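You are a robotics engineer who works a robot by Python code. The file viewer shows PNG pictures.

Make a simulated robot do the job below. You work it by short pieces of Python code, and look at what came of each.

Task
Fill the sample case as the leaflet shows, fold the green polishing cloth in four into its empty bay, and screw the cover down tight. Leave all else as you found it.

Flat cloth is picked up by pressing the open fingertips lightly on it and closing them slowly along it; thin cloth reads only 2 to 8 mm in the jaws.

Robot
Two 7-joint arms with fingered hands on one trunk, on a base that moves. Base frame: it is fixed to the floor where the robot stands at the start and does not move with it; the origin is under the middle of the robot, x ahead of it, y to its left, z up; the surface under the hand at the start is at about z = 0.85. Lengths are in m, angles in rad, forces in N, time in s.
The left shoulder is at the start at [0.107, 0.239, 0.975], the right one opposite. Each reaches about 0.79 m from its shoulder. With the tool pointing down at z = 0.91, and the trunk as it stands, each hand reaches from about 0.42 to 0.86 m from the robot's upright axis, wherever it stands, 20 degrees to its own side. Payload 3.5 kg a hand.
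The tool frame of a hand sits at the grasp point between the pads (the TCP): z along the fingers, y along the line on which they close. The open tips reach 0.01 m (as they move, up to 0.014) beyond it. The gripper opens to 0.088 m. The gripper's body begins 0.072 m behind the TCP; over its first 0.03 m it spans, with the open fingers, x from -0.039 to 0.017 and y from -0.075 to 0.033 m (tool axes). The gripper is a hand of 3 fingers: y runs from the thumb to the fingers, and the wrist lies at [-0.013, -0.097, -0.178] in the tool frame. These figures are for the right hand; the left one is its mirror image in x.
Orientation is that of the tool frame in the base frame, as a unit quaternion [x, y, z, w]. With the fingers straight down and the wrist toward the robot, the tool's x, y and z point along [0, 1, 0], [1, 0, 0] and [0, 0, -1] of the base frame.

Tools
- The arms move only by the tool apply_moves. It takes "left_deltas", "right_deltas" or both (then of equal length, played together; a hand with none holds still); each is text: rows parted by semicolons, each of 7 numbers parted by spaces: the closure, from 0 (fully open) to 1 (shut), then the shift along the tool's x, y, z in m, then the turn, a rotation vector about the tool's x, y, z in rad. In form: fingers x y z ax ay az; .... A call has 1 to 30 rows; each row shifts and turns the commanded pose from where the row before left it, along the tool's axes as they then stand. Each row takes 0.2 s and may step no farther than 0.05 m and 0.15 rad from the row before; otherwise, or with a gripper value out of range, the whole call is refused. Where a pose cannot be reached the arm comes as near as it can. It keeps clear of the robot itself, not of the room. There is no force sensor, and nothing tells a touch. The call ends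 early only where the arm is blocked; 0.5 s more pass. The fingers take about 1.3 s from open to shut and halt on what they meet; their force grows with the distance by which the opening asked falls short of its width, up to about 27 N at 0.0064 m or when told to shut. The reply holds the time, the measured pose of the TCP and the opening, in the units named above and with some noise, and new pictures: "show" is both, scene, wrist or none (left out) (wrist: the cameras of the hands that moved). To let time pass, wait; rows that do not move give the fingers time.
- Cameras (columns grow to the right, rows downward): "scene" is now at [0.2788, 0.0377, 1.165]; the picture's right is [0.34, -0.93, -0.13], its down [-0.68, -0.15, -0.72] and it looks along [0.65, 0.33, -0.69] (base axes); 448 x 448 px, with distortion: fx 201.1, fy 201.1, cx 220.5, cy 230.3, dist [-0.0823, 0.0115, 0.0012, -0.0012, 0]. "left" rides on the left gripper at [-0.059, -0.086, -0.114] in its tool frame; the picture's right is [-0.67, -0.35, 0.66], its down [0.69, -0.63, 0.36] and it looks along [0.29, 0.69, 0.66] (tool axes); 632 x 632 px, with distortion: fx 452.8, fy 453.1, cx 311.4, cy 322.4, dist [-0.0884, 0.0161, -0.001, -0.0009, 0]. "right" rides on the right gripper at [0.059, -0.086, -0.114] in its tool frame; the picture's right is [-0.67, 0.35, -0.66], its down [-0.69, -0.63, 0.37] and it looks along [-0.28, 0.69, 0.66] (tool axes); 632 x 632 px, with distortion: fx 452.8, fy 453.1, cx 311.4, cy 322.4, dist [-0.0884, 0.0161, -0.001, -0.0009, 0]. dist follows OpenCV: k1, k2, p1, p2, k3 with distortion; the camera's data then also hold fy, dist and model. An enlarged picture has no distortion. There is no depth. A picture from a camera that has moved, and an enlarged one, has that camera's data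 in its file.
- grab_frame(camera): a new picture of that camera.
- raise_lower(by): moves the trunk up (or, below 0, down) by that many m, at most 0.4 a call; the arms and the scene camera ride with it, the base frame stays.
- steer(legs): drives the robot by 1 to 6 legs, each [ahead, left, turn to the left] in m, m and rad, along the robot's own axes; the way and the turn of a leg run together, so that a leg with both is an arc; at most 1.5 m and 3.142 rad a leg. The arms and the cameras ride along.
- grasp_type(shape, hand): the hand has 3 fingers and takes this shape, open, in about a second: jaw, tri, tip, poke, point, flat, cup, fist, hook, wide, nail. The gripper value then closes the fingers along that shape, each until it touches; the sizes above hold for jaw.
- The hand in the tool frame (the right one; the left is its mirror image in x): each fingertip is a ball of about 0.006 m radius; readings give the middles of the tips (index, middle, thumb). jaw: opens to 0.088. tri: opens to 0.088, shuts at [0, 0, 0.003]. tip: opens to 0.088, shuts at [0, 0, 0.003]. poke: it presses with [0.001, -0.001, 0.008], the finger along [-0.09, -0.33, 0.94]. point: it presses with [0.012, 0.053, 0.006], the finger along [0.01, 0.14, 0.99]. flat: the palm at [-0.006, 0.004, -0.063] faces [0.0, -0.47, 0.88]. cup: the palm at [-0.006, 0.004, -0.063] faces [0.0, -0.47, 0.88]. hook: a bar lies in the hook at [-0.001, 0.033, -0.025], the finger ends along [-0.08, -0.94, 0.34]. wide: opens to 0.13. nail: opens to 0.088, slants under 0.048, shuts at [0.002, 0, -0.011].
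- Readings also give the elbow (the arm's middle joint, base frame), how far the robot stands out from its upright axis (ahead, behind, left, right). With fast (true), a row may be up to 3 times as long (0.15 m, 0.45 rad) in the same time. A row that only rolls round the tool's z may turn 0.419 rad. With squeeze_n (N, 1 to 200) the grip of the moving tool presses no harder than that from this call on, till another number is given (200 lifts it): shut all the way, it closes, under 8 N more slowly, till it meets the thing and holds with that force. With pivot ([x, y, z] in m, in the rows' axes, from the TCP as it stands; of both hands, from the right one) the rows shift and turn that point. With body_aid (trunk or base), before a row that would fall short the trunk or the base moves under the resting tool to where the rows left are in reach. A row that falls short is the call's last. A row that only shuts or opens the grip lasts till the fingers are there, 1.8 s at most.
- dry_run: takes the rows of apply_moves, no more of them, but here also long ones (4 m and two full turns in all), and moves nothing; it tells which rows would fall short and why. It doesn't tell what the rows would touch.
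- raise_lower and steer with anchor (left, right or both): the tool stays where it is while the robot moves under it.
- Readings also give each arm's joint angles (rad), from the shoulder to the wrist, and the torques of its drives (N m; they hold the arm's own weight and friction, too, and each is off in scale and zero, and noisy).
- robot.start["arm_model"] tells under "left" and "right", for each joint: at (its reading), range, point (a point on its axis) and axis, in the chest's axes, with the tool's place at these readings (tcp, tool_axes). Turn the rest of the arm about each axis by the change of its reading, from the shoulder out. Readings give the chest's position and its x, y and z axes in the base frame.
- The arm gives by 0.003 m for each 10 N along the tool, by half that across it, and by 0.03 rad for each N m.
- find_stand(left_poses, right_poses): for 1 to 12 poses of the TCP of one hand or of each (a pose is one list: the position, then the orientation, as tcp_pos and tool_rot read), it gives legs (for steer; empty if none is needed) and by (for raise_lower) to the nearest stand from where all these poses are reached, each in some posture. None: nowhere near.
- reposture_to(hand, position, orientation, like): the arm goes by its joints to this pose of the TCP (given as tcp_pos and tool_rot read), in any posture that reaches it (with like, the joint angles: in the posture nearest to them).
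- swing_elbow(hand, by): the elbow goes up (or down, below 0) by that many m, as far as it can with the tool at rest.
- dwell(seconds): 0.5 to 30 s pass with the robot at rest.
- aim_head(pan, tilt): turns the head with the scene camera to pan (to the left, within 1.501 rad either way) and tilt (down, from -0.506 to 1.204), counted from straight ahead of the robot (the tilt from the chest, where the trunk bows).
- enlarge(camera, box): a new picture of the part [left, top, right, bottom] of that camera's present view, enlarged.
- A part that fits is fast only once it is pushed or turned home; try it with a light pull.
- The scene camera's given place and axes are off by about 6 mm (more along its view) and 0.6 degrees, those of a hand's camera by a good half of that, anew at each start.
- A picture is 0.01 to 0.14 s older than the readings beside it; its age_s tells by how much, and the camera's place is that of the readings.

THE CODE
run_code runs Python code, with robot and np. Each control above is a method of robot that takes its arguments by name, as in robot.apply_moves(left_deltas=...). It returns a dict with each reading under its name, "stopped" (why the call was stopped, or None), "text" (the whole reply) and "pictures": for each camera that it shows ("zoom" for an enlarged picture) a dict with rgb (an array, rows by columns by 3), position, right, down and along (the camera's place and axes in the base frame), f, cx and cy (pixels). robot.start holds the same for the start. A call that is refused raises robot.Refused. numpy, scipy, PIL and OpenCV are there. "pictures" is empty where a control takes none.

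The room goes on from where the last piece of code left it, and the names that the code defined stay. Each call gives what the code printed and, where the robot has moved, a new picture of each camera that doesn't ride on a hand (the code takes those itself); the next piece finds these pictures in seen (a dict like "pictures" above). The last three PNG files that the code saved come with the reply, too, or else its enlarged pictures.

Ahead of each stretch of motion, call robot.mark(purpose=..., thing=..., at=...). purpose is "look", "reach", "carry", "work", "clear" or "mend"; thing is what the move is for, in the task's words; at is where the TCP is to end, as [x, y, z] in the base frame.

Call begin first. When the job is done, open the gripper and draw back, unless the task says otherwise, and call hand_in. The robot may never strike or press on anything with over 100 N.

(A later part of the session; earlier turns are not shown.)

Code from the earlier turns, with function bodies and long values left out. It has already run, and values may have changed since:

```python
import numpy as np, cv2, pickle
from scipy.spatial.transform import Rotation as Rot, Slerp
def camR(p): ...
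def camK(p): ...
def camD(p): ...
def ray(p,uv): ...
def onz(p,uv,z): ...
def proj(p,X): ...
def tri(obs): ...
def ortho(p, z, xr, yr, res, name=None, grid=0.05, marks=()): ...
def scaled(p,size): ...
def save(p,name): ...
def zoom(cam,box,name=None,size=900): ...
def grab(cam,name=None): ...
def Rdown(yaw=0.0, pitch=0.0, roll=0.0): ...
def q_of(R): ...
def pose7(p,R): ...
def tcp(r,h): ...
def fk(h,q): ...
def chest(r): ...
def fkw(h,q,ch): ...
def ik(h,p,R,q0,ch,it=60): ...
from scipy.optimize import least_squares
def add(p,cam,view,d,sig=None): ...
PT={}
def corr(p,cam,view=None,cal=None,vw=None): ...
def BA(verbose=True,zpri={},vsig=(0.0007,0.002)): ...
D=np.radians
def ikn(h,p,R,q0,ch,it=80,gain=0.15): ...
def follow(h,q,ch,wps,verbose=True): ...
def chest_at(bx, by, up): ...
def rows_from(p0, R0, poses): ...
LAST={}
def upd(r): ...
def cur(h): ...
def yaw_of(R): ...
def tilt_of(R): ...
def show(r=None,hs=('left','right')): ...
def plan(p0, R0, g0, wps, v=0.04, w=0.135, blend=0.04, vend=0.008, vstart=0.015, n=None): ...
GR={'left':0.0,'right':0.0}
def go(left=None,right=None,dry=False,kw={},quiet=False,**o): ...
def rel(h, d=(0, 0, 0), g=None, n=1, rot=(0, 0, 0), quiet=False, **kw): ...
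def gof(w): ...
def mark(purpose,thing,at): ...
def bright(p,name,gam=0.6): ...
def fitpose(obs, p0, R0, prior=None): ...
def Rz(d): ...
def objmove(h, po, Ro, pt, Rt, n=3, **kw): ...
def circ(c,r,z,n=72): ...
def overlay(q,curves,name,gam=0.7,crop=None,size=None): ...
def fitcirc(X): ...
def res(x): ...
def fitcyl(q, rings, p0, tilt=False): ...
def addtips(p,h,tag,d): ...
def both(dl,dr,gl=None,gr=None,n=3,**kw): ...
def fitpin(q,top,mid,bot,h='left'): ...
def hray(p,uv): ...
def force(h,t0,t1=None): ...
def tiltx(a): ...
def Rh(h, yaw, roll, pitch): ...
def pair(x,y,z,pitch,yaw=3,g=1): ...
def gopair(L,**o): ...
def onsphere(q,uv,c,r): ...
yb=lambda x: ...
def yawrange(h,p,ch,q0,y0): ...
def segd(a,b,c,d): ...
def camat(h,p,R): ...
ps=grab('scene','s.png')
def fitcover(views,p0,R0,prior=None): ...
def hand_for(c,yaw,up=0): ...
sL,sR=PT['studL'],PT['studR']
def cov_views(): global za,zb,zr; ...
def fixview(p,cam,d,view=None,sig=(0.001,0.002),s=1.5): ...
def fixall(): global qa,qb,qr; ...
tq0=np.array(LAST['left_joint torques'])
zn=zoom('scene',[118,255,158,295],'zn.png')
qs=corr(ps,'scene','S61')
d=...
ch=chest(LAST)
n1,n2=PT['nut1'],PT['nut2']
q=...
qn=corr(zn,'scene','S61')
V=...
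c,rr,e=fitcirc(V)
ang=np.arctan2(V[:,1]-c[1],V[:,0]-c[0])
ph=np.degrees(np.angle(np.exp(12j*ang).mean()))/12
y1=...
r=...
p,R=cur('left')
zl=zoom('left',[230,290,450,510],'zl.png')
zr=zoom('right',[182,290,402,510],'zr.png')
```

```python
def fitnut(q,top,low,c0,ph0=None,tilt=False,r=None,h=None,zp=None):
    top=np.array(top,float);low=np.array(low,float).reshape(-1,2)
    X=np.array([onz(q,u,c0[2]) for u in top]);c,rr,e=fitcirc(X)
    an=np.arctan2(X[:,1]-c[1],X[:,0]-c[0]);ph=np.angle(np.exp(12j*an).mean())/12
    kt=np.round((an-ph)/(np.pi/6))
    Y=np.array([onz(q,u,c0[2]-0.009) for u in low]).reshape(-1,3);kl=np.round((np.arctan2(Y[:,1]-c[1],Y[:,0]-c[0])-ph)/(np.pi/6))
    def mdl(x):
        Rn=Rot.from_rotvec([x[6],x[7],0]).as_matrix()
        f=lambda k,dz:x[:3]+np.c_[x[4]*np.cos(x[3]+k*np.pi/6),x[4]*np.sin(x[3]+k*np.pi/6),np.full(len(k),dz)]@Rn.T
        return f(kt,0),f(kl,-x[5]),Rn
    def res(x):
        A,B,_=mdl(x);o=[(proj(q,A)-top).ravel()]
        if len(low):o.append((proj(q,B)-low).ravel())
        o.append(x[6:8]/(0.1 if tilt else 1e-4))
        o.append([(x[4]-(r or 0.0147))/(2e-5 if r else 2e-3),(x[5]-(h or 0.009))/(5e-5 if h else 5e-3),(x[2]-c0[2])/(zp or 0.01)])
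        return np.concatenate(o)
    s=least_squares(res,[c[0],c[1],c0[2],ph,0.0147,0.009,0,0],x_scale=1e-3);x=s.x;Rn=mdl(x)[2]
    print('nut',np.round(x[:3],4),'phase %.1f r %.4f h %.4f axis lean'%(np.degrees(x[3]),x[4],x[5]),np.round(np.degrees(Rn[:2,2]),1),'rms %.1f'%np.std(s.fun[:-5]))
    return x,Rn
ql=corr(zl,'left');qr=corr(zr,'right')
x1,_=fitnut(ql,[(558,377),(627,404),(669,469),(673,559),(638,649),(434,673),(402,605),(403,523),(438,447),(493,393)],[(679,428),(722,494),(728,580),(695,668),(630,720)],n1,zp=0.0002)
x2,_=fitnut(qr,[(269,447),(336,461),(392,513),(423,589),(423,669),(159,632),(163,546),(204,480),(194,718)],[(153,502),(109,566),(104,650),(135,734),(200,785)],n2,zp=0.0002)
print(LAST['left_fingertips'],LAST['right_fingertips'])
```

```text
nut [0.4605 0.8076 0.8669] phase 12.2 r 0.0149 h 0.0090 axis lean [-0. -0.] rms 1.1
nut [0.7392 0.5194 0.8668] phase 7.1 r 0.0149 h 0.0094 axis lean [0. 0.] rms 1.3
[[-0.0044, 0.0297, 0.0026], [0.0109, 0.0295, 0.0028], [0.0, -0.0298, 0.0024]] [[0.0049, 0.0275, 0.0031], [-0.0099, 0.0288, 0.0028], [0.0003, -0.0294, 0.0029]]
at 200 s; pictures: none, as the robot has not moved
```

```python
dl=np.array([0.4593,0.8077,0.8652])-cur('left')[0];dr=np.array([0.738,0.5196,0.8652])-cur('right')[0]
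def path2(dl,dr,fr,gl=None,gr=None,**kw):
    a={}
    for h,d,g in(('left',dl,gl),('right',dr,gr)):
        if d is None:continue
        p,R=cur(h);g=GR[h] if g is None else g
        a[h+'_deltas']=rows_from(p,R,[(g,p+np.array(d)*[f[0],f[0],f[1]],R) for f in fr]);GR[h]=g
    r=upd(robot.apply_moves(**a,**kw));show(r);return r
path2(dl,dr,[(0.7,0.35),(1,0.75),(1,1)])
zl=zoom('left',[210,270,430,490],'zl.png');zr=zoom('right',[202,270,422,490],'zr.png')
ql=corr(zl,'left');qr=corr(zr,'right')
def gon(x,dz=0):
    k=np.linspace(0,12,73);v=lambda k:np.c_[np.cos(x[3]+k*np.pi/6),np.sin(x[3]+k*np.pi/6)]
    f=(k%1)[:,None];P=(v(np.floor(k))*(1-f)+v(np.floor(k)+1)*f)*x[4]
    return x[:3]+np.c_[P,np.full(len(k),dz)]@Rot.from_rotvec([x[6],x[7],0]).as_matrix().T
overlay(ql,[gon(x1),gon(x1,-0.009)],'zl.png');overlay(qr,[gon(x2),gon(x2,-0.009)],'zr.png')
```

```text
left [0.458  0.8096 0.8658] yaw -92.98 lean [0.12 0.23] open 0.0455 q [-0.126, 1.22, -0.105, 2.063, 2.166, -1.475, -0.88] elb [0.2089, 1.0018, 1.091]
right [0.7404 0.521  0.8662] yaw 81.98 lean [-0.01 -0.11] open 0.0454 q [1.084, 0.173, -0.641, 0.888, 1.592, -1.379, -0.482] elb [0.4965, 0.2654, 1.0565]
t 200.6 stopped None base [0.1792, 0.4793, 0.005] chest [0.1805, 0.4826, 1.2002]
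at 201 s; pictures: scene, zl.png, zr.png
```

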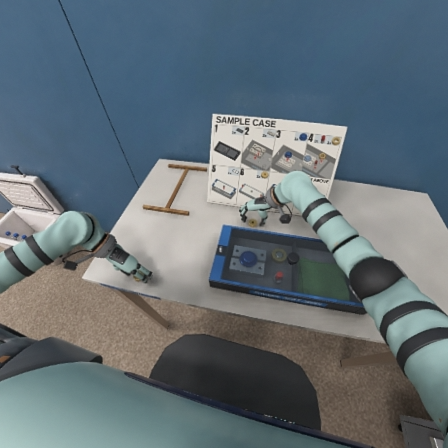

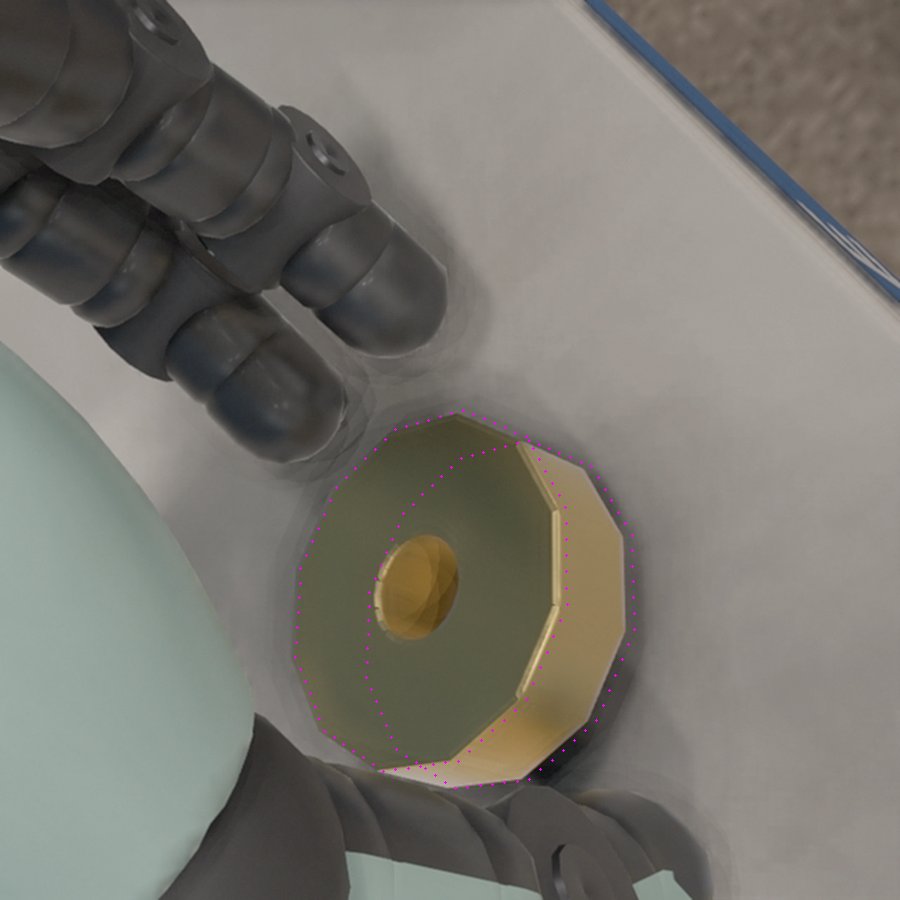

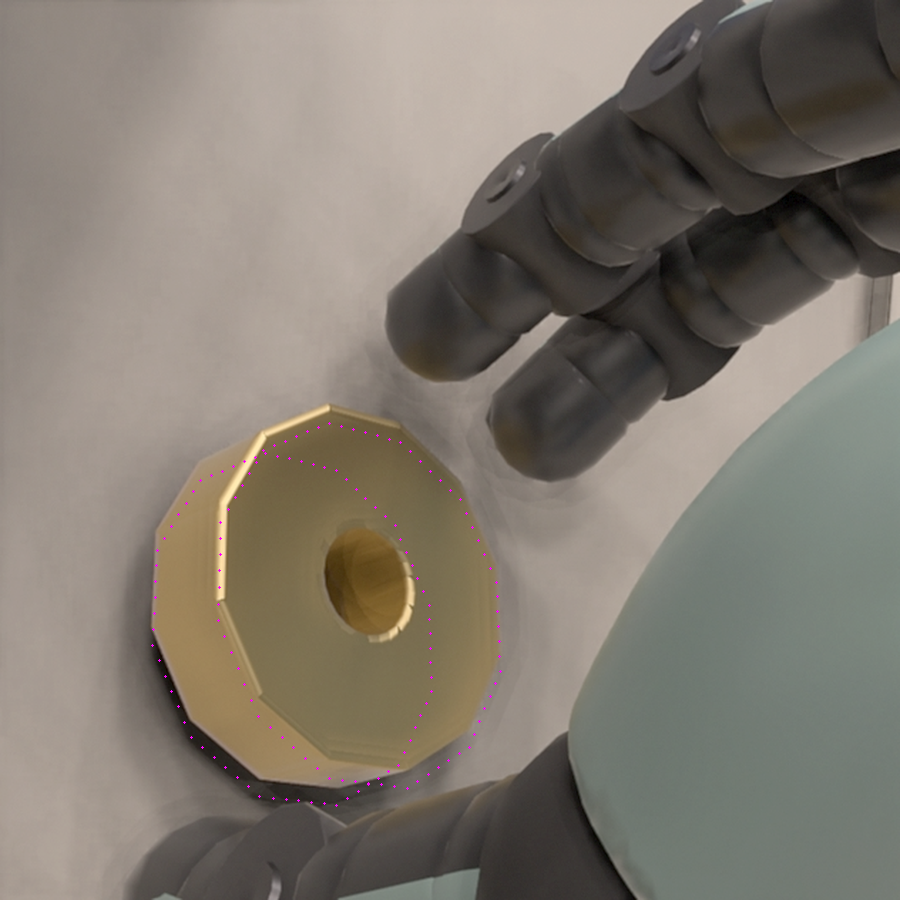

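```python
x1,_=fitnut(ql,[(457,413),(521,441),(559,510),(559,603),(521,697),(452,760),(379,770),(319,733),(292,656),(299,566),(335,488),(391,433)],[(584,467),(622,537),(625,630),(589,720),(524,779),(452,788)],n1,zp=0.0003)
x2,_=fitnut(qr,[(329,405),(399,424),(460,484),(497,570),(500,660),(468,735),(405,769),(328,758),(259,695),(219,600),(221,504),(261,434)],[(199,463),(156,532),(152,627),(190,721),(260,779),(335,787)],n2,zp=0.0003)
for h,x in(('left',x1),('right',x2)):
    p,R=cur(h);print(h,'nut top in tool',np.round(R.T@(x[:3]-p),4))
```

```text
nut [0.4609 0.8073 0.8669] phase 12.2 r 0.0148 h 0.0089 axis lean [ 0. -0.] rms 1.4
nut [0.7386 0.5207 0.8668] phase 6.8 r 0.0149 h 0.0090 axis lean [0. 0.] rms 1.6
left nut top in tool [ 0.0031  0.0022 -0.0011]
right nut top in tool [ 0.0017 -0.0006 -0.0006]
at 201 s; pictures: none, as the robot has not moved
```

```python
r=upd(robot.apply_moves(left_deltas='0.52 0.0019 0.0020 0.0005 0 0 0; 0.56 0 0 0 0 0 0; 1 0 0 0 0 0 0',right_deltas='0.52 0.0027 -0.0005 0.0011 0 0 0; 0.56 0 0 0 0 0 0; 1 0 0 0 0 0 0',squeeze_n=6));GR['left']=GR['right']=1.0;show(r)
print(LAST['left_fingertips'],LAST['right_fingertips'])
zl=zoom('left',[210,270,430,490],'zl.png');zr=zoom('right',[202,270,422,490],'zr.png')
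```

```text
left [0.4597 0.8071 0.8663] yaw -92.98 lean [0.12 0.23] open 0.025 q [-0.113, 1.22, -0.113, 2.066, 2.162, -1.475, -0.869] elb [0.2098, 1.0023, 1.0904]
right [0.7362 0.5204 0.8633] yaw 81.98 lean [-0.01 -0.11] open 0.0236 q [1.072, 0.18, -0.644, 0.909, 1.587, -1.377, -0.473] elb [0.4942, 0.2605, 1.0517]
t 203.1 stopped None base [0.1792, 0.4793, 0.005] chest [0.1805, 0.4826, 1.2002]
[[-0.0055, 0.0175, 0.0031], [0.0083, 0.0176, 0.0029], [-0.0001, -0.0187, 0.0017]] [[0.0054, 0.0168, 0.0039], [-0.0091, 0.0177, 0.0026], [-0.0006, -0.0203, 0.002]]
at 203 s; pictures: scene, zl.png, zr.png
```

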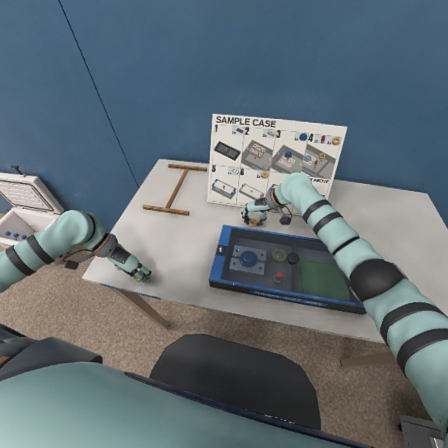

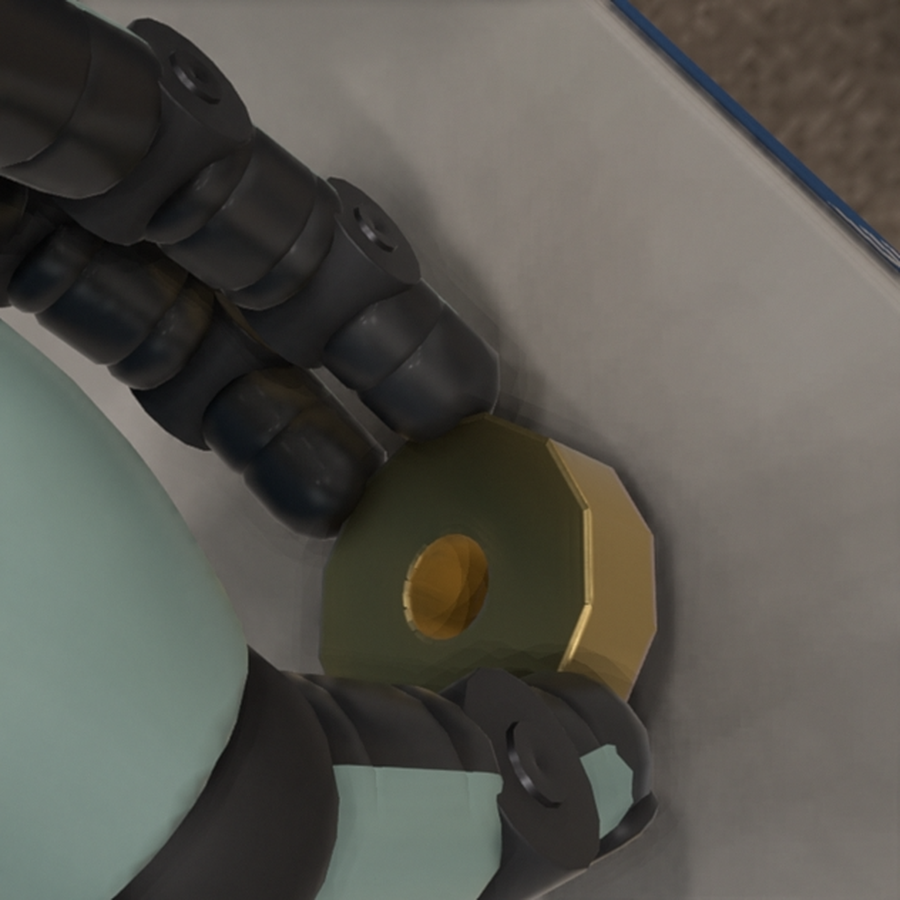

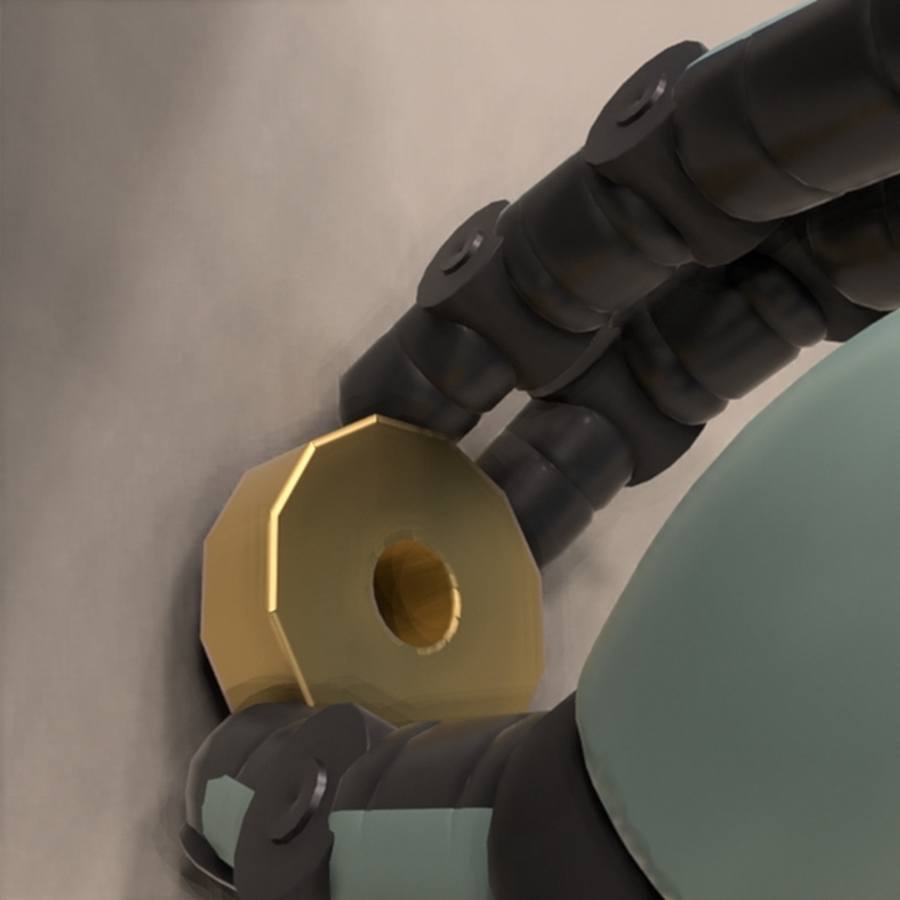

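```python
ql=corr(zl,'left');qr=corr(zr,'right')
x1,R1=fitnut(ql,[(486,414),(552,439),(590,509),(591,604),(321,657),(325,571)],[(614,467),(653,537),(656,630)],n1,r=0.01485,h=0.009,zp=0.0005)
x2,R2=fitnut(qr,[(376,414),(311,444),(271,515),(269,610),(543,575),(545,666),(505,492)],[(247,470),(205,540),(201,637)],n2,r=0.01485,h=0.009,zp=0.0005)
for h,x in(('left',x1),('right',x2)):
    p,R=cur(h);print(h,'nut top in tool',np.round(R.T@(x[:3]-p),4))
for h,q,x,n in(('left',ql,x1,'zl.png'),('right',qr,x2,'zr.png')):
    p,R=cur(h);T=p+np.array(LAST[h+'_fingertips'])@R.T
    cs=[]
    for t in T:
        d=t-q['position'];d/=np.linalg.norm(d);u=np.cross(d,[0,0,1]);u/=np.linalg.norm(u);v=np.cross(d,u);a_=np.linspace(0,6.283,30)[:,None]
        cs.append(t+0.006*(u*np.cos(a_)+v*np.sin(a_)))
    overlay(q,[gon(x)]+cs,n,gam=0.55)
```

```text
nut [0.4604 0.8057 0.8667] phase 12.3 r 0.0149 h 0.0090 axis lean [-0. -0.] rms 0.9
nut [0.7392 0.5197 0.8675] phase 6.8 r 0.0149 h 0.0090 axis lean [ 0. -0.] rms 1.2
left nut top in tool [ 0.0008  0.0013 -0.0004]
right nut top in tool [-0.0031 -0.0003 -0.0042]
at 203 s; pictures: zl.png, zr.png
```

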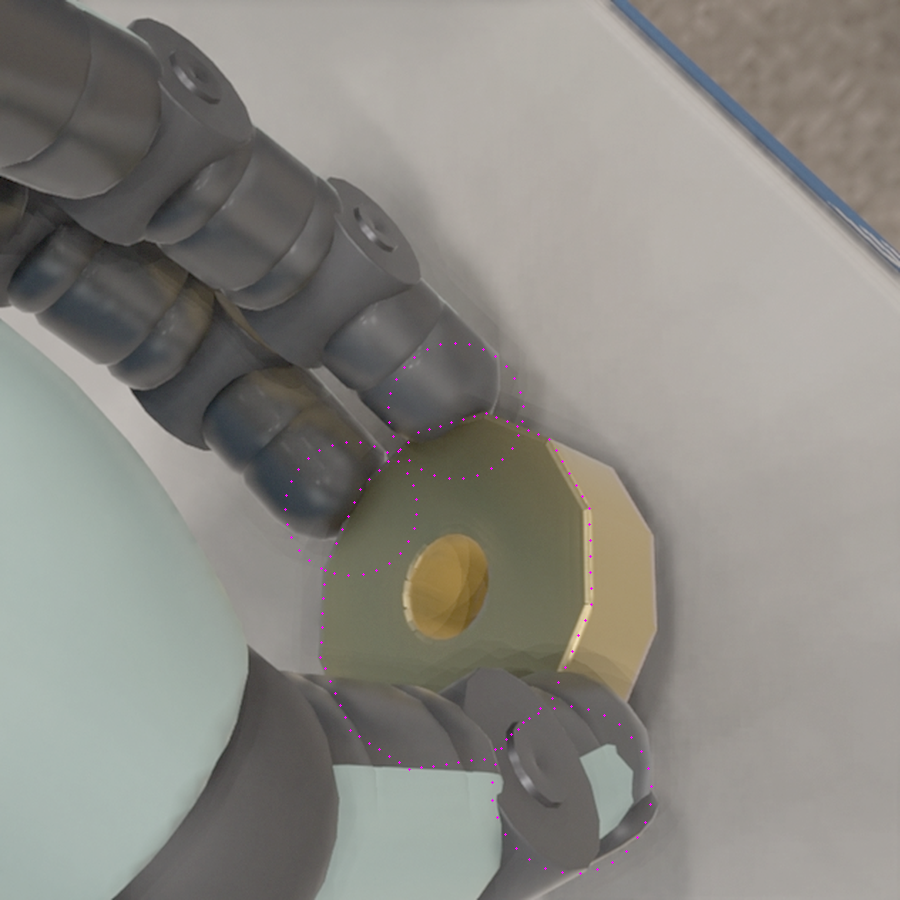

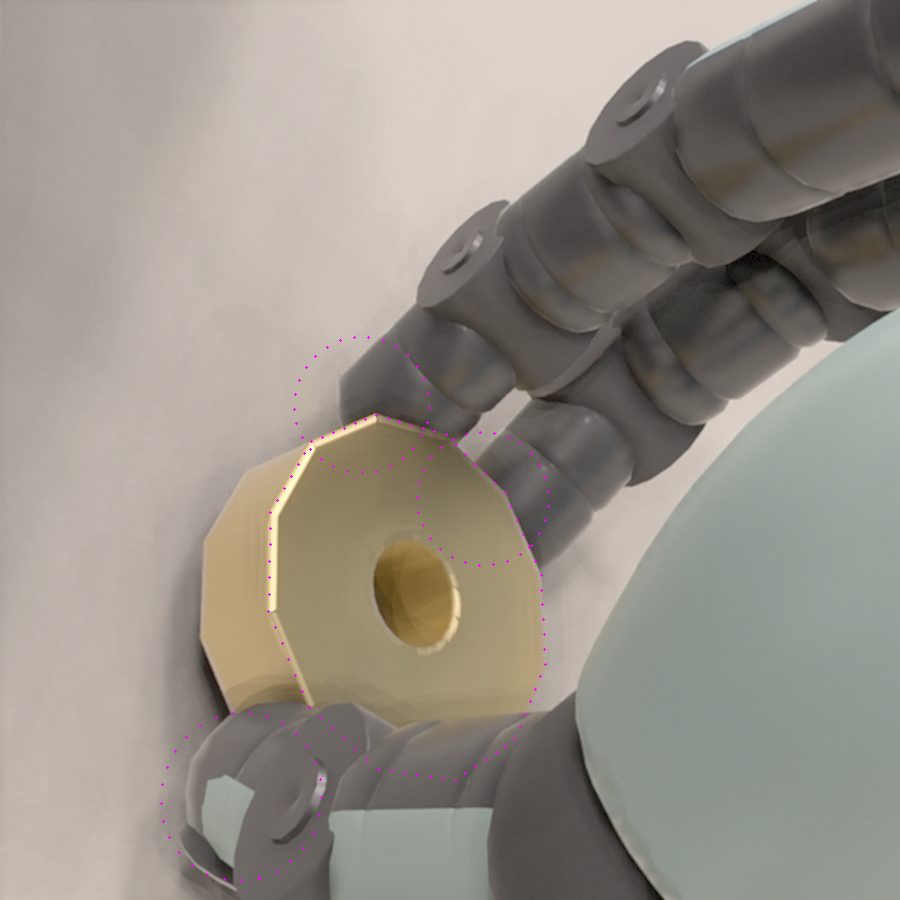

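```python
mark('mend','brass nuts',(0.4597,0.8065,0.863))
r=upd(robot.apply_moves(left_deltas='0.6 0 0 0 0 0 0; 0.6 0 0.0006 0.0034 0 0 0; 0.6 0 0 0 0 0 0; 1 0 0 0 0 0 0',squeeze_n=6));show(r,['left'])
print(LAST['left_fingertips'])
zl=zoom('left',[210,270,430,490],'zl.png');bright(zl,'zl.png',0.6)
```

```text
left [0.4585 0.806  0.8634] yaw -92.98 lean [0.12 0.23] open 0.0243 q [-0.108, 1.21, -0.122, 2.058, 2.152, -1.473, -0.874] elb [0.2104, 1.0051, 1.0844]
t 205.9 stopped None base [0.1792, 0.4793, 0.005] chest [0.1805, 0.4826, 1.2002]
[[-0.0054, 0.0189, 0.0036], [0.0098, 0.0178, 0.0032], [0.0003, -0.0176, 0.0016]]
at 206 s; pictures: scene, zl.png
```

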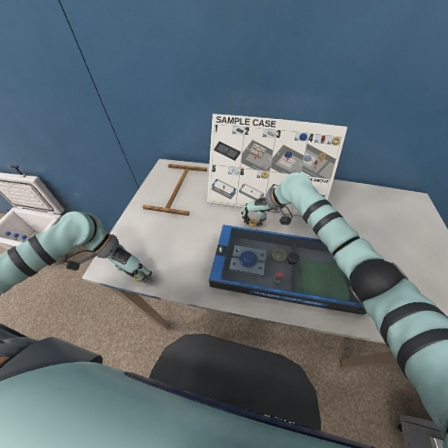

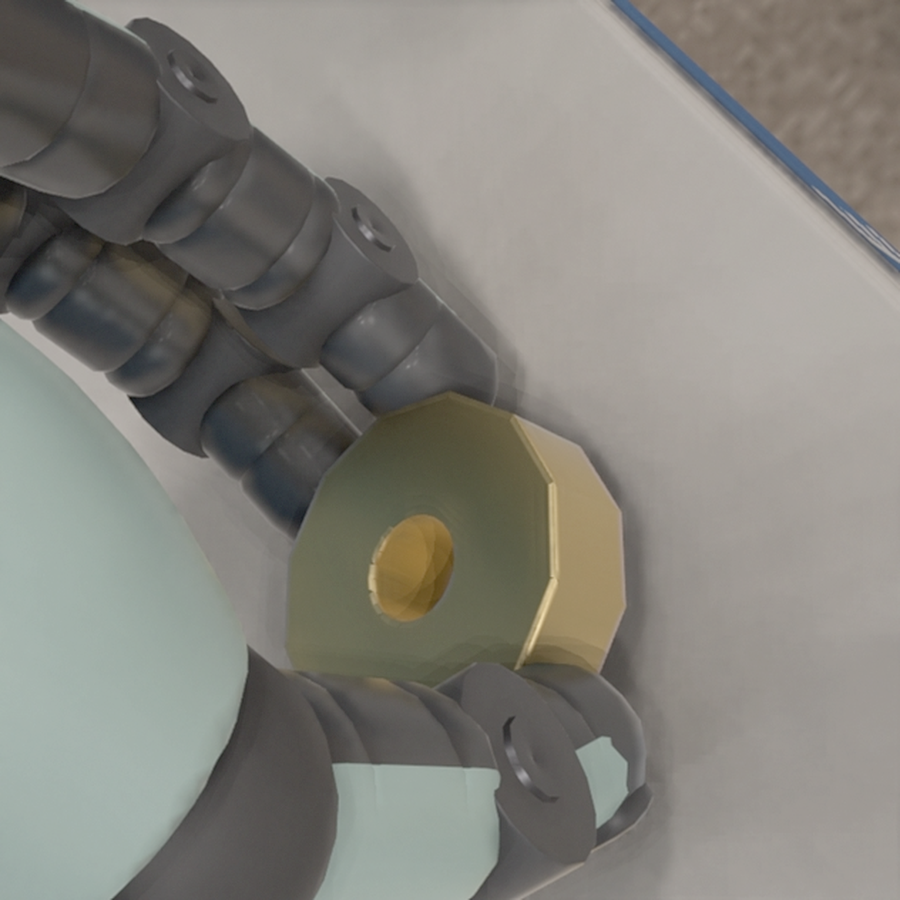

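```python
pL,RL=cur('left');pR,RR_=cur('right')
WL=[(1,pL+[0.004,-0.004,0.07],Rdown(D(-88))),(1,(0.54,0.68,0.968),Rdown(D(-30))),(1,(sL[0],sL[1],0.952),Rdown(D(15)))]
WR=[(1,pR+[0,-0.004,0.085],Rdown(D(86))),(1,(0.675,0.33,0.975),Rdown(D(160))),(1,(sR[0],sR[1],0.952),Rdown(D(230)))]
go(left=WL,right=WR,v=0.04,w=0.145,blend=0.04,vstart=0.008,dry=True)
```

```text
23 rows
right hand would fall short: row 13, 14, 15, 16, 17 (row 13: joint 5 at its end (1 is at the shoulder); short by 0.011 m and 0.087 rad; another posture of the arm reaches the last pose; with body_aid the robot looks for a place from which the rows are in reach)
left fingertips at the last pose, as now bent (base frame): [[0.6, 0.589, 0.95], [0.596, 0.603, 0.95], [0.564, 0.584, 0.951]]
right fingertips at the last pose, as now bent (base frame): [[0.595, 0.181, 0.948], [0.584, 0.191, 0.948], [0.614, 0.213, 0.948]]
at 206 s; pictures: scene
```

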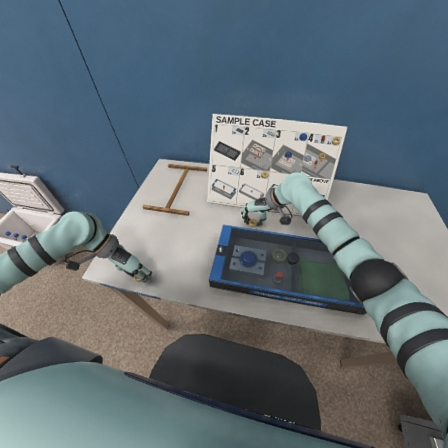

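```python
def dr_(h,W):
    t=robot.dry_run(**{h+'_deltas':rows_from(*cur(h),W)})['text'];print(h,t.split('\n')[0][:330])
def stroke(s,y0,y1,z=0.925,n=9):return [(1,(s[0],s[1],z),Rdown(D(y))) for y in np.linspace(y0,y1,n)]
dr_('left',WL+stroke(sL,15,-255,n=10))
dr_('left',WL[:2]+[(1,(sL[0],sL[1],0.952),Rdown(D(25)))]+stroke(sL,25,-245,n=10))
for ym,zm in[(120,0.96),(135,0.955)]:
  for y in(140,200,230):
    W=[WR[0],(1,(0.66,0.30,zm),Rdown(D(ym))),(1,(sR[0],sR[1],0.952),Rdown(D(y)))]
    print(ym,y);dr_('right',W+stroke(sR,y,-40,n=10))
```

```text
left every row is in reach
left every row is in reach
120 140
right every row is in reach
120 200
right every row is in reach
120 230
right every row is in reach
135 140
right every row is in reach
135 200
right every row is in reach
135 230
right every row is in reach
at 206 s; pictures: scene
```

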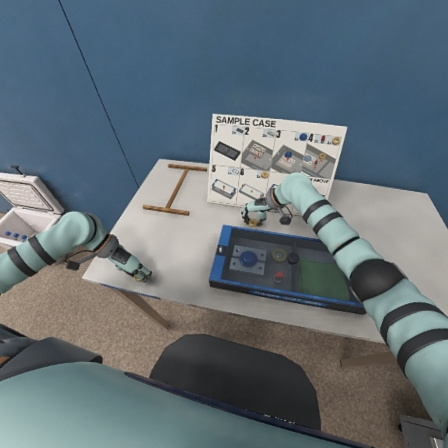

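```python
WL=[(1,pL+[0.004,-0.004,0.07],Rdown(D(-88))),(1,(0.54,0.68,0.965),Rdown(D(-28))),(1,(sL[0],sL[1],0.950),Rdown(D(20)))]
ok=False
for ym,zm,xm,yym in[(125,0.955,0.66,0.29),(115,0.955,0.65,0.26),(110,0.952,0.63,0.23)]:
    WR=[(1,pR+[0,-0.004,0.085],Rdown(D(84))),(1,(xm,yym,zm),Rdown(D(ym))),(1,(sR[0],sR[1],0.950),Rdown(D(230)))]
    P=plan(pR,RR_,1,WR,v=0.04,w=0.145,blend=0.04,vstart=0.008)
    t=robot.dry_run(right_deltas=rows_from(pR,RR_,P[:30]))['text'];print(len(P),t[:300])
    if 'every row' in t:ok=True;break
if ok:
    mark('carry','brass nuts',(sL[0],sL[1],0.93))
    go(left=WL,right=WR,v=0.04,w=0.145,blend=0.04,vstart=0.008)
    print(LAST['left_fingertips'],LAST['right_fingertips'])
    zl=zoom('left',[230,280,490,540],'zl.png');zr=zoom('right',[142,280,402,540],'zr.png');bright(zl,'zl.png',0.6);bright(zr,'zr.png',0.6)
```

```text
24 every row is in reach
right fingertips at the last pose, as now bent (base frame): [[0.595, 0.181, 0.946], [0.583, 0.191, 0.946], [0.613, 0.213, 0.946]]
left [0.5815 0.5871 0.9524] yaw 19.95 lean [ 0.09 -0.07] open 0.0243 q [1.061, 0.717, -1.11, 2.267, 1.623, -2.578, 2.862] elb [0.4774, 0.8544, 1.0921]
right [0.6015 0.1975 0.9482] yaw -129.88 lean [0.04 0.11] open 0.0229 q [1.449, 1.037, -1.529, 1.744, 2.567, -2.412, -2.086] elb [0.4813, 0.0669, 1.2188]
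t 211.9 stopped None base [0.1792, 0.4793, 0.005] chest [0.1805, 0.4803, 1.2003]
[[-0.0054, 0.0172, 0.0026], [0.009, 0.0177, 0.0027], [0.0009, -0.0191, 0.0017]] [[0.0054, 0.0167, 0.0031], [-0.0108, 0.0175, 0.0026], [-0.001, -0.0197, 0.002]]
at 212 s; pictures: scene, zl.png, zr.png
```

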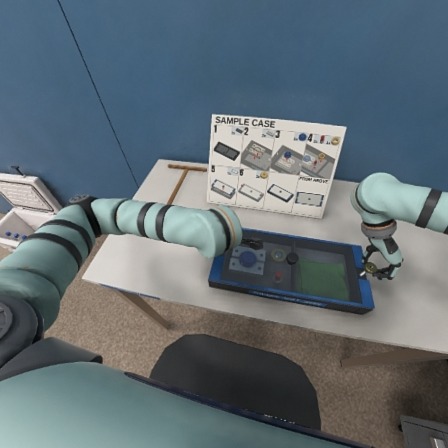

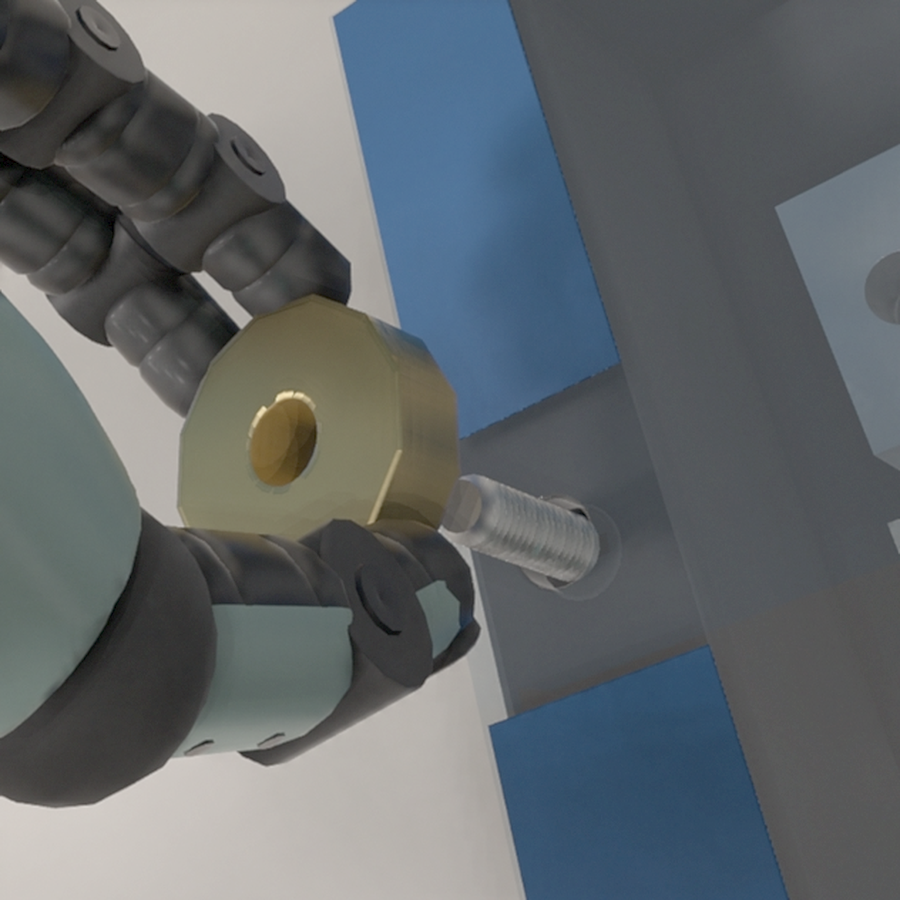

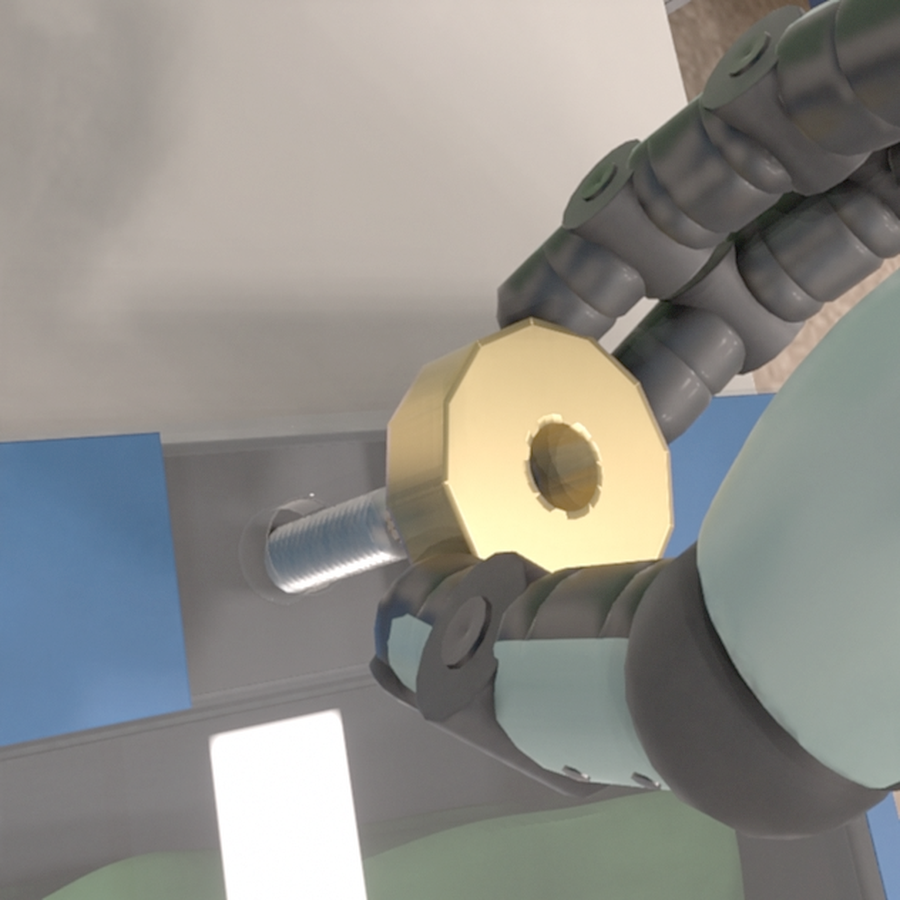

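```python
ql=corr(zl,'left');qr=corr(zr,'right')
pL,RL=cur('left');pR,RR_=cur('right')
x1,R1=fitnut(ql,[(314,295),(368,316),(400,372),(402,450),(179,509),(181,436),(209,369),(256,318)],[(424,342),(457,398),(460,474)],pL+[0,0,0.003],tilt=True,r=0.01485,h=0.009)
x2,R2=fitnut(qr,[(532,318),(477,341),(444,401),(443,484),(591,337),(639,383),(670,452),(674,525)],[(422,366),(388,426),(386,503)],pR+[0,0,0.004],tilt=True,r=0.01485,h=0.009)
overlay(ql,[gon(x1),gon(x1,-0.009),circ(sL,0.003,sL[2],24),circ(sL,0.004,0.9012,24)],'o1.png',gam=0.6,crop=(150,270,650,770),size=1000)
overlay(qr,[gon(x2),gon(x2,-0.009),circ(sR,0.003,sR[2],24),circ(sR,0.004,0.9012,24)],'o2.png',gam=0.6,crop=(200,270,700,770),size=1000)
zb=zoom('scene',[345,245,395,295],'zb.png');bright(zb,'zb.png',0.65)
```

```text
nut [0.5805 0.5904 0.9548] phase 7.5 r 0.0148 h 0.0090 axis lean [0.9 0.8] rms 1.0
nut [0.5998 0.2021 0.9511] phase 5.0 r 0.0148 h 0.0090 axis lean [-0.  -0.1] rms 0.9
at 212 s; pictures: o1.png, o2.png, zb.png
```

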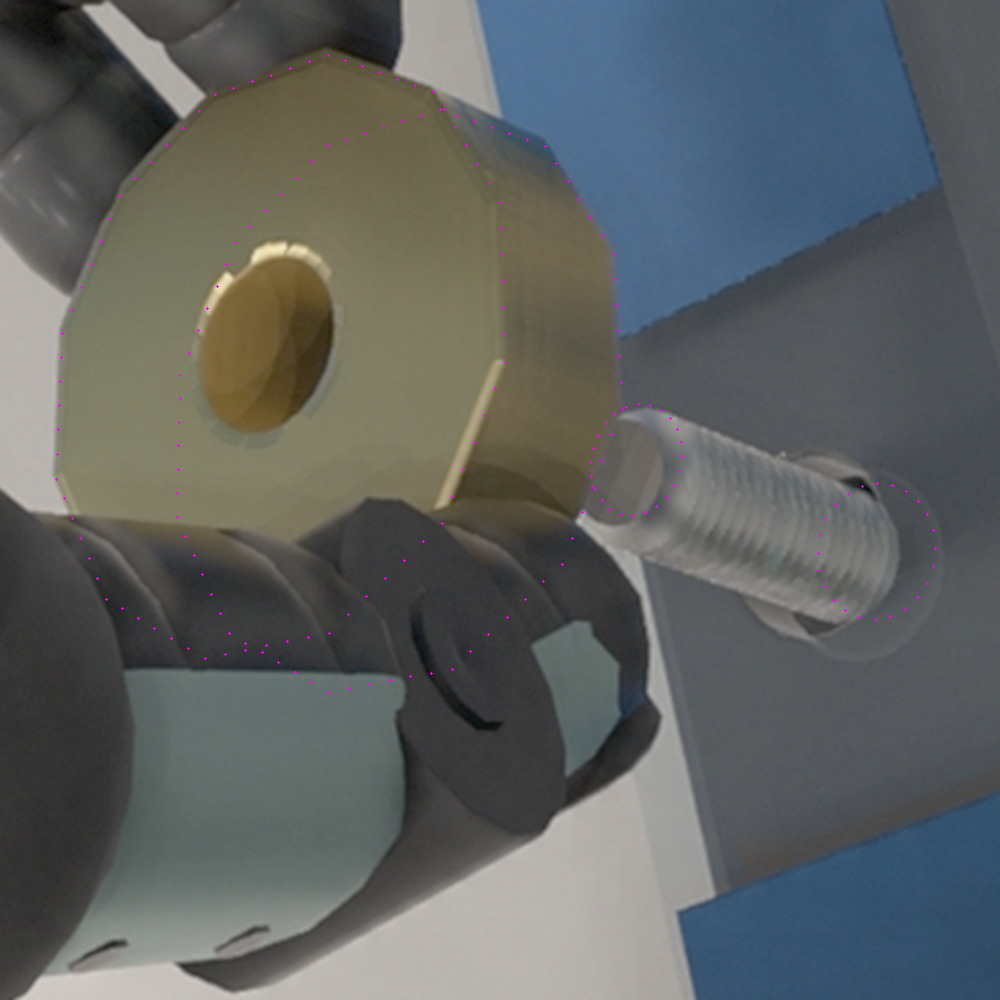

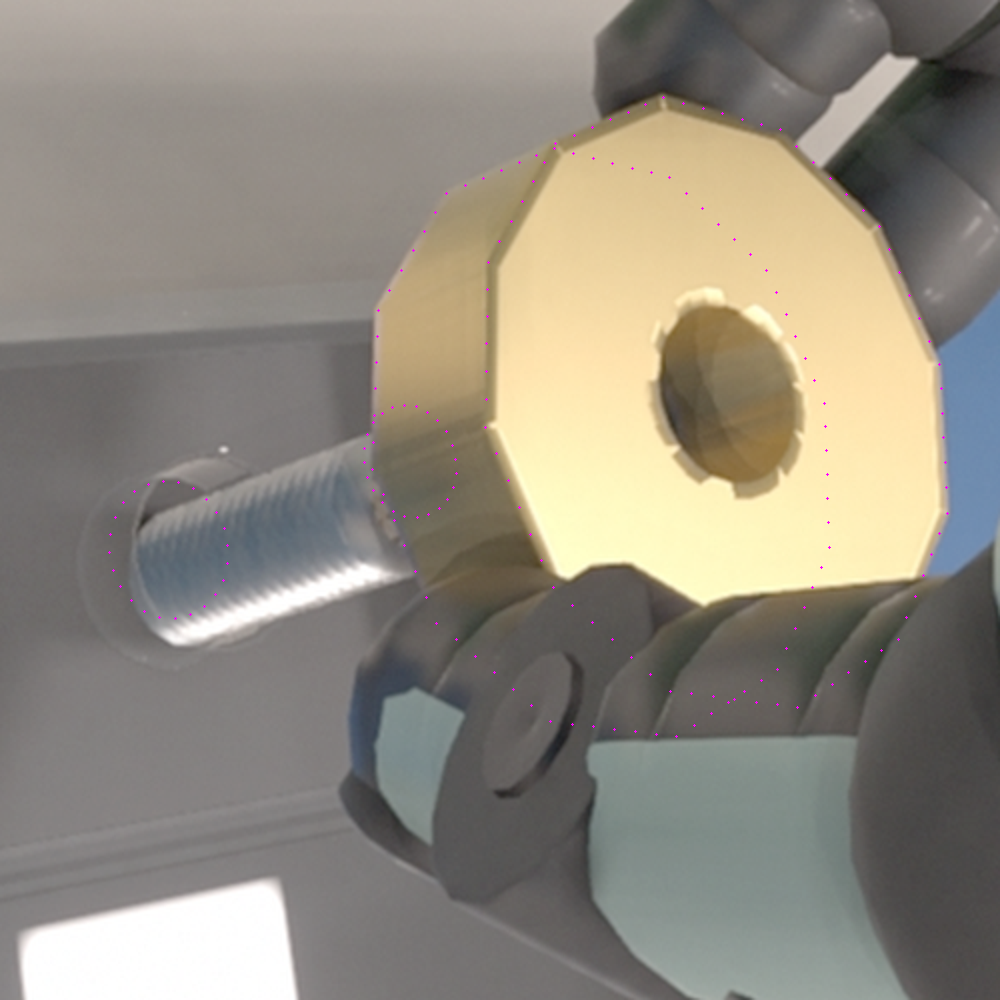

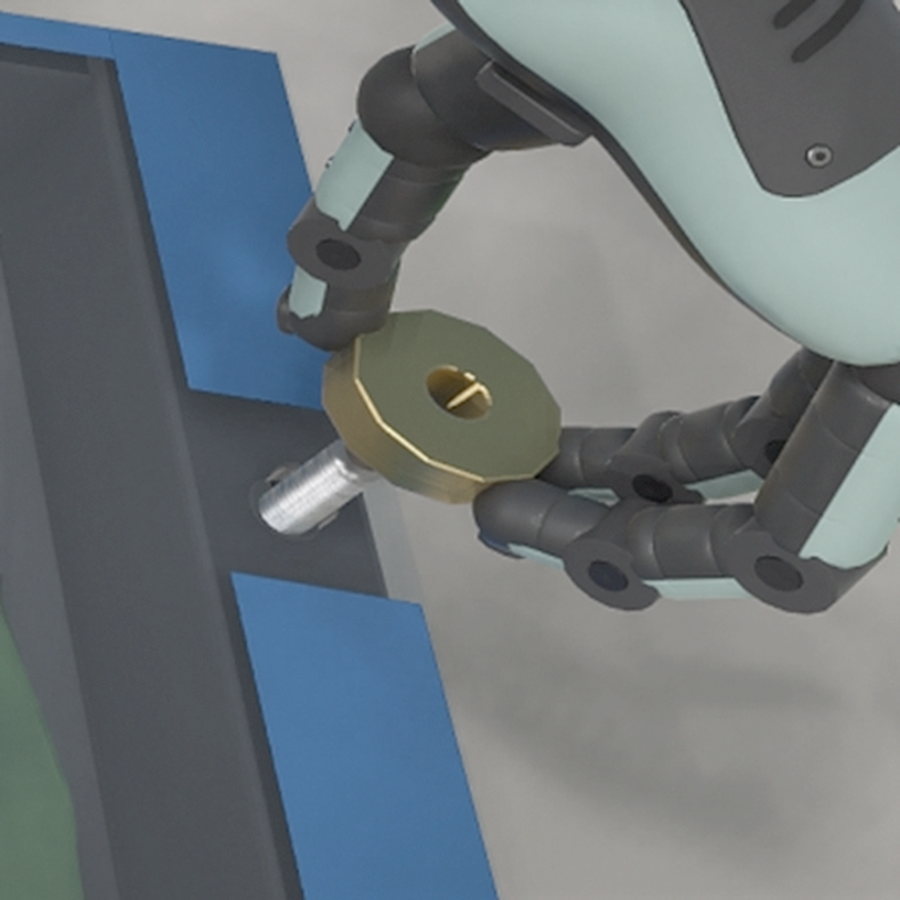

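```python
f1=lambda u:np.array([150+u[0]/2,270+u[1]/2]);f2=lambda u:np.array([200+u[0]/2,270+u[1]/2])
def fitstud(q,sides,s0,top=None,base=None,zb=0.9025,rs=0.0039):
    # sides: silhouette pixels; base: pixels on the base arc
    def res(x):
        o=[]
        for u in sides:
            d=ray(q,np.array(u,float));n=np.array([-d[1],d[0]]);n/=np.linalg.norm(n)
            o.append(abs(n@(x-q['position'][:2]))-rs)
        if top is not None:o+=list(onz(q,top,0.9264)[:2]-x)
        if base is not None:
            for u in base:o.append(0.5*(np.linalg.norm(onz(q,u,zb)[:2]-x)-rs))
        return np.array(o)*1000
    s=least_squares(res,s0[:2],x_scale=1e-3);print('stud',np.round(s.x,4),np.round(s.fun,2));return s.x
s1=fitstud(ql,[f1(u) for u in[(680,415),(780,455),(850,485),(660,563),(740,595),(810,620)]],sL,top=f1((630,472)))
print('left base arc z',[[round(float(np.linalg.norm(onz(ql,f1(u),z)[:2]-s1))*1000,1) for u in[(885,510),(899,550),(885,597),(850,622)]] for z in(0.9012,0.903,0.905)])
for z in(0.9012,0.903,0.904):s2=fitstud(qr,[f2(u) for u in[(360,438),(280,467),(180,505),(400,580),(300,612),(200,642)]],sR,base=[f2(u) for u in[(140,530),(133,570),(150,620),(175,643)]],zb=z)
print('cover corners L',[np.round(onz(ql,u,0.907),4) for u in[(620,363),(709,645),(489,725),(333,16)]])
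print('cover corners R',[np.round(onz(qr,u,0.907),4) for u in[(160,432),(190,707)]])
qb=corr(zb,'scene','S61')
print('scene cover R',[np.round(onz(qb,u,0.907),4) for u in[(188,387),(233,573),(422,604),(276,53)]])
print('scene nut',onz(qb,(458,392),0.951),tri([(qb,(458,392)),(qr,f2((728,393)))]))
fitstud(qb,[(270,483),(325,448),(305,533),(360,495)],sR,base=[(260,500),(266,520),(285,533)],zb=0.9012)
```

```text
stud [0.5798 0.5889] [ 0.13  0.15  0.05 -0.01  0.23  0.29  0.17 -0.07]
left base arc z [[3.4, 2.1, 2.2, 3.6], [3.5, 3.1, 3.1, 3.7], [4.0, 4.2, 4.3, 4.2]]
stud [0.5997 0.2017] [ 0.02  0.09  0.11  0.12  0.11 -0.    0.1  -0.08 -0.07  0.08]
stud [0.6007 0.2019] [-0.03  0.05  0.06  0.08  0.07 -0.05  0.1  -0.07 -0.06  0.08]
stud [0.6013 0.2021] [-0.05  0.03  0.04  0.05  0.05 -0.07  0.1  -0.06 -0.05  0.08]
cover corners L [array([0.598 , 0.5759, 0.907 ]), array([0.5639, 0.5737, 0.907 ]), array([0.5623, 0.6026, 0.907 ]), array([0.6718, 0.6091, 0.907 ])]
cover corners R [array([0.6189, 0.188 , 0.907 ]), array([0.6174, 0.2171, 0.907 ])]
scene cover R [array([0.6195, 0.2142, 0.907 ]), array([0.5852, 0.2117, 0.907 ]), array([0.5871, 0.1828, 0.907 ]), array([0.6961, 0.1893, 0.907 ])]
scene nut [0.6004 0.1994 0.951 ] (array([0.5998, 0.2012, 0.9518]), [0.0011, 0.0011])
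stud [0.6023 0.1985] [ 0.74  0.03  0.3   0.44 -0.04 -0.04  0.03]
at 212 s; pictures: none, as the robot has not moved
```

```python
nT={}
for h,x,Rn in(('left',x1,R1),('right',x2,R2)):
    p,R=cur(h);nT[h]=(R.T@(x[:3]-p),R.T@Rn[:,2]);print(h,np.round(nT[h][0],4),np.round(nT[h][1],3))
path2([-0.0005,-0.0013,-0.0124],[0.0007,-0.0005,-0.0086],[(1,0.6),(1,1)])
zl=zoom('left',[230,280,490,540],'zl.png');zr=zoom('right',[142,280,402,540],'zr.png');bright(zl,'zl.png',0.6);bright(zr,'zr.png',0.6)
zb=zoom('scene',[345,245,395,295],'zb.png');bright(zb,'zb.png',0.65)
```

```text
left [ 0.0034  0.0002 -0.0024] [ 0.007  0.021 -1.   ]
right [-0.0042 -0.0024 -0.0029] [ 0.    -0.001 -1.   ]
left [0.5803 0.5861 0.9411] yaw 19.95 lean [ 0.09 -0.07] open 0.0243 q [1.075, 0.726, -1.162, 2.257, 1.553, -2.498, 2.834] elb [0.48, 0.8524, 1.0922]
right [0.6034 0.1978 0.9409] yaw -129.88 lean [0.04 0.11] open 0.0229 q [1.431, 1.028, -1.524, 1.735, 2.548, -2.407, -2.093] elb [0.4832, 0.0647, 1.214]
t 212.7 stopped None base [0.1792, 0.4793, 0.005] chest [0.1803, 0.4801, 1.2006]
at 213 s; pictures: scene, zl.png, zr.png, zb.png
```

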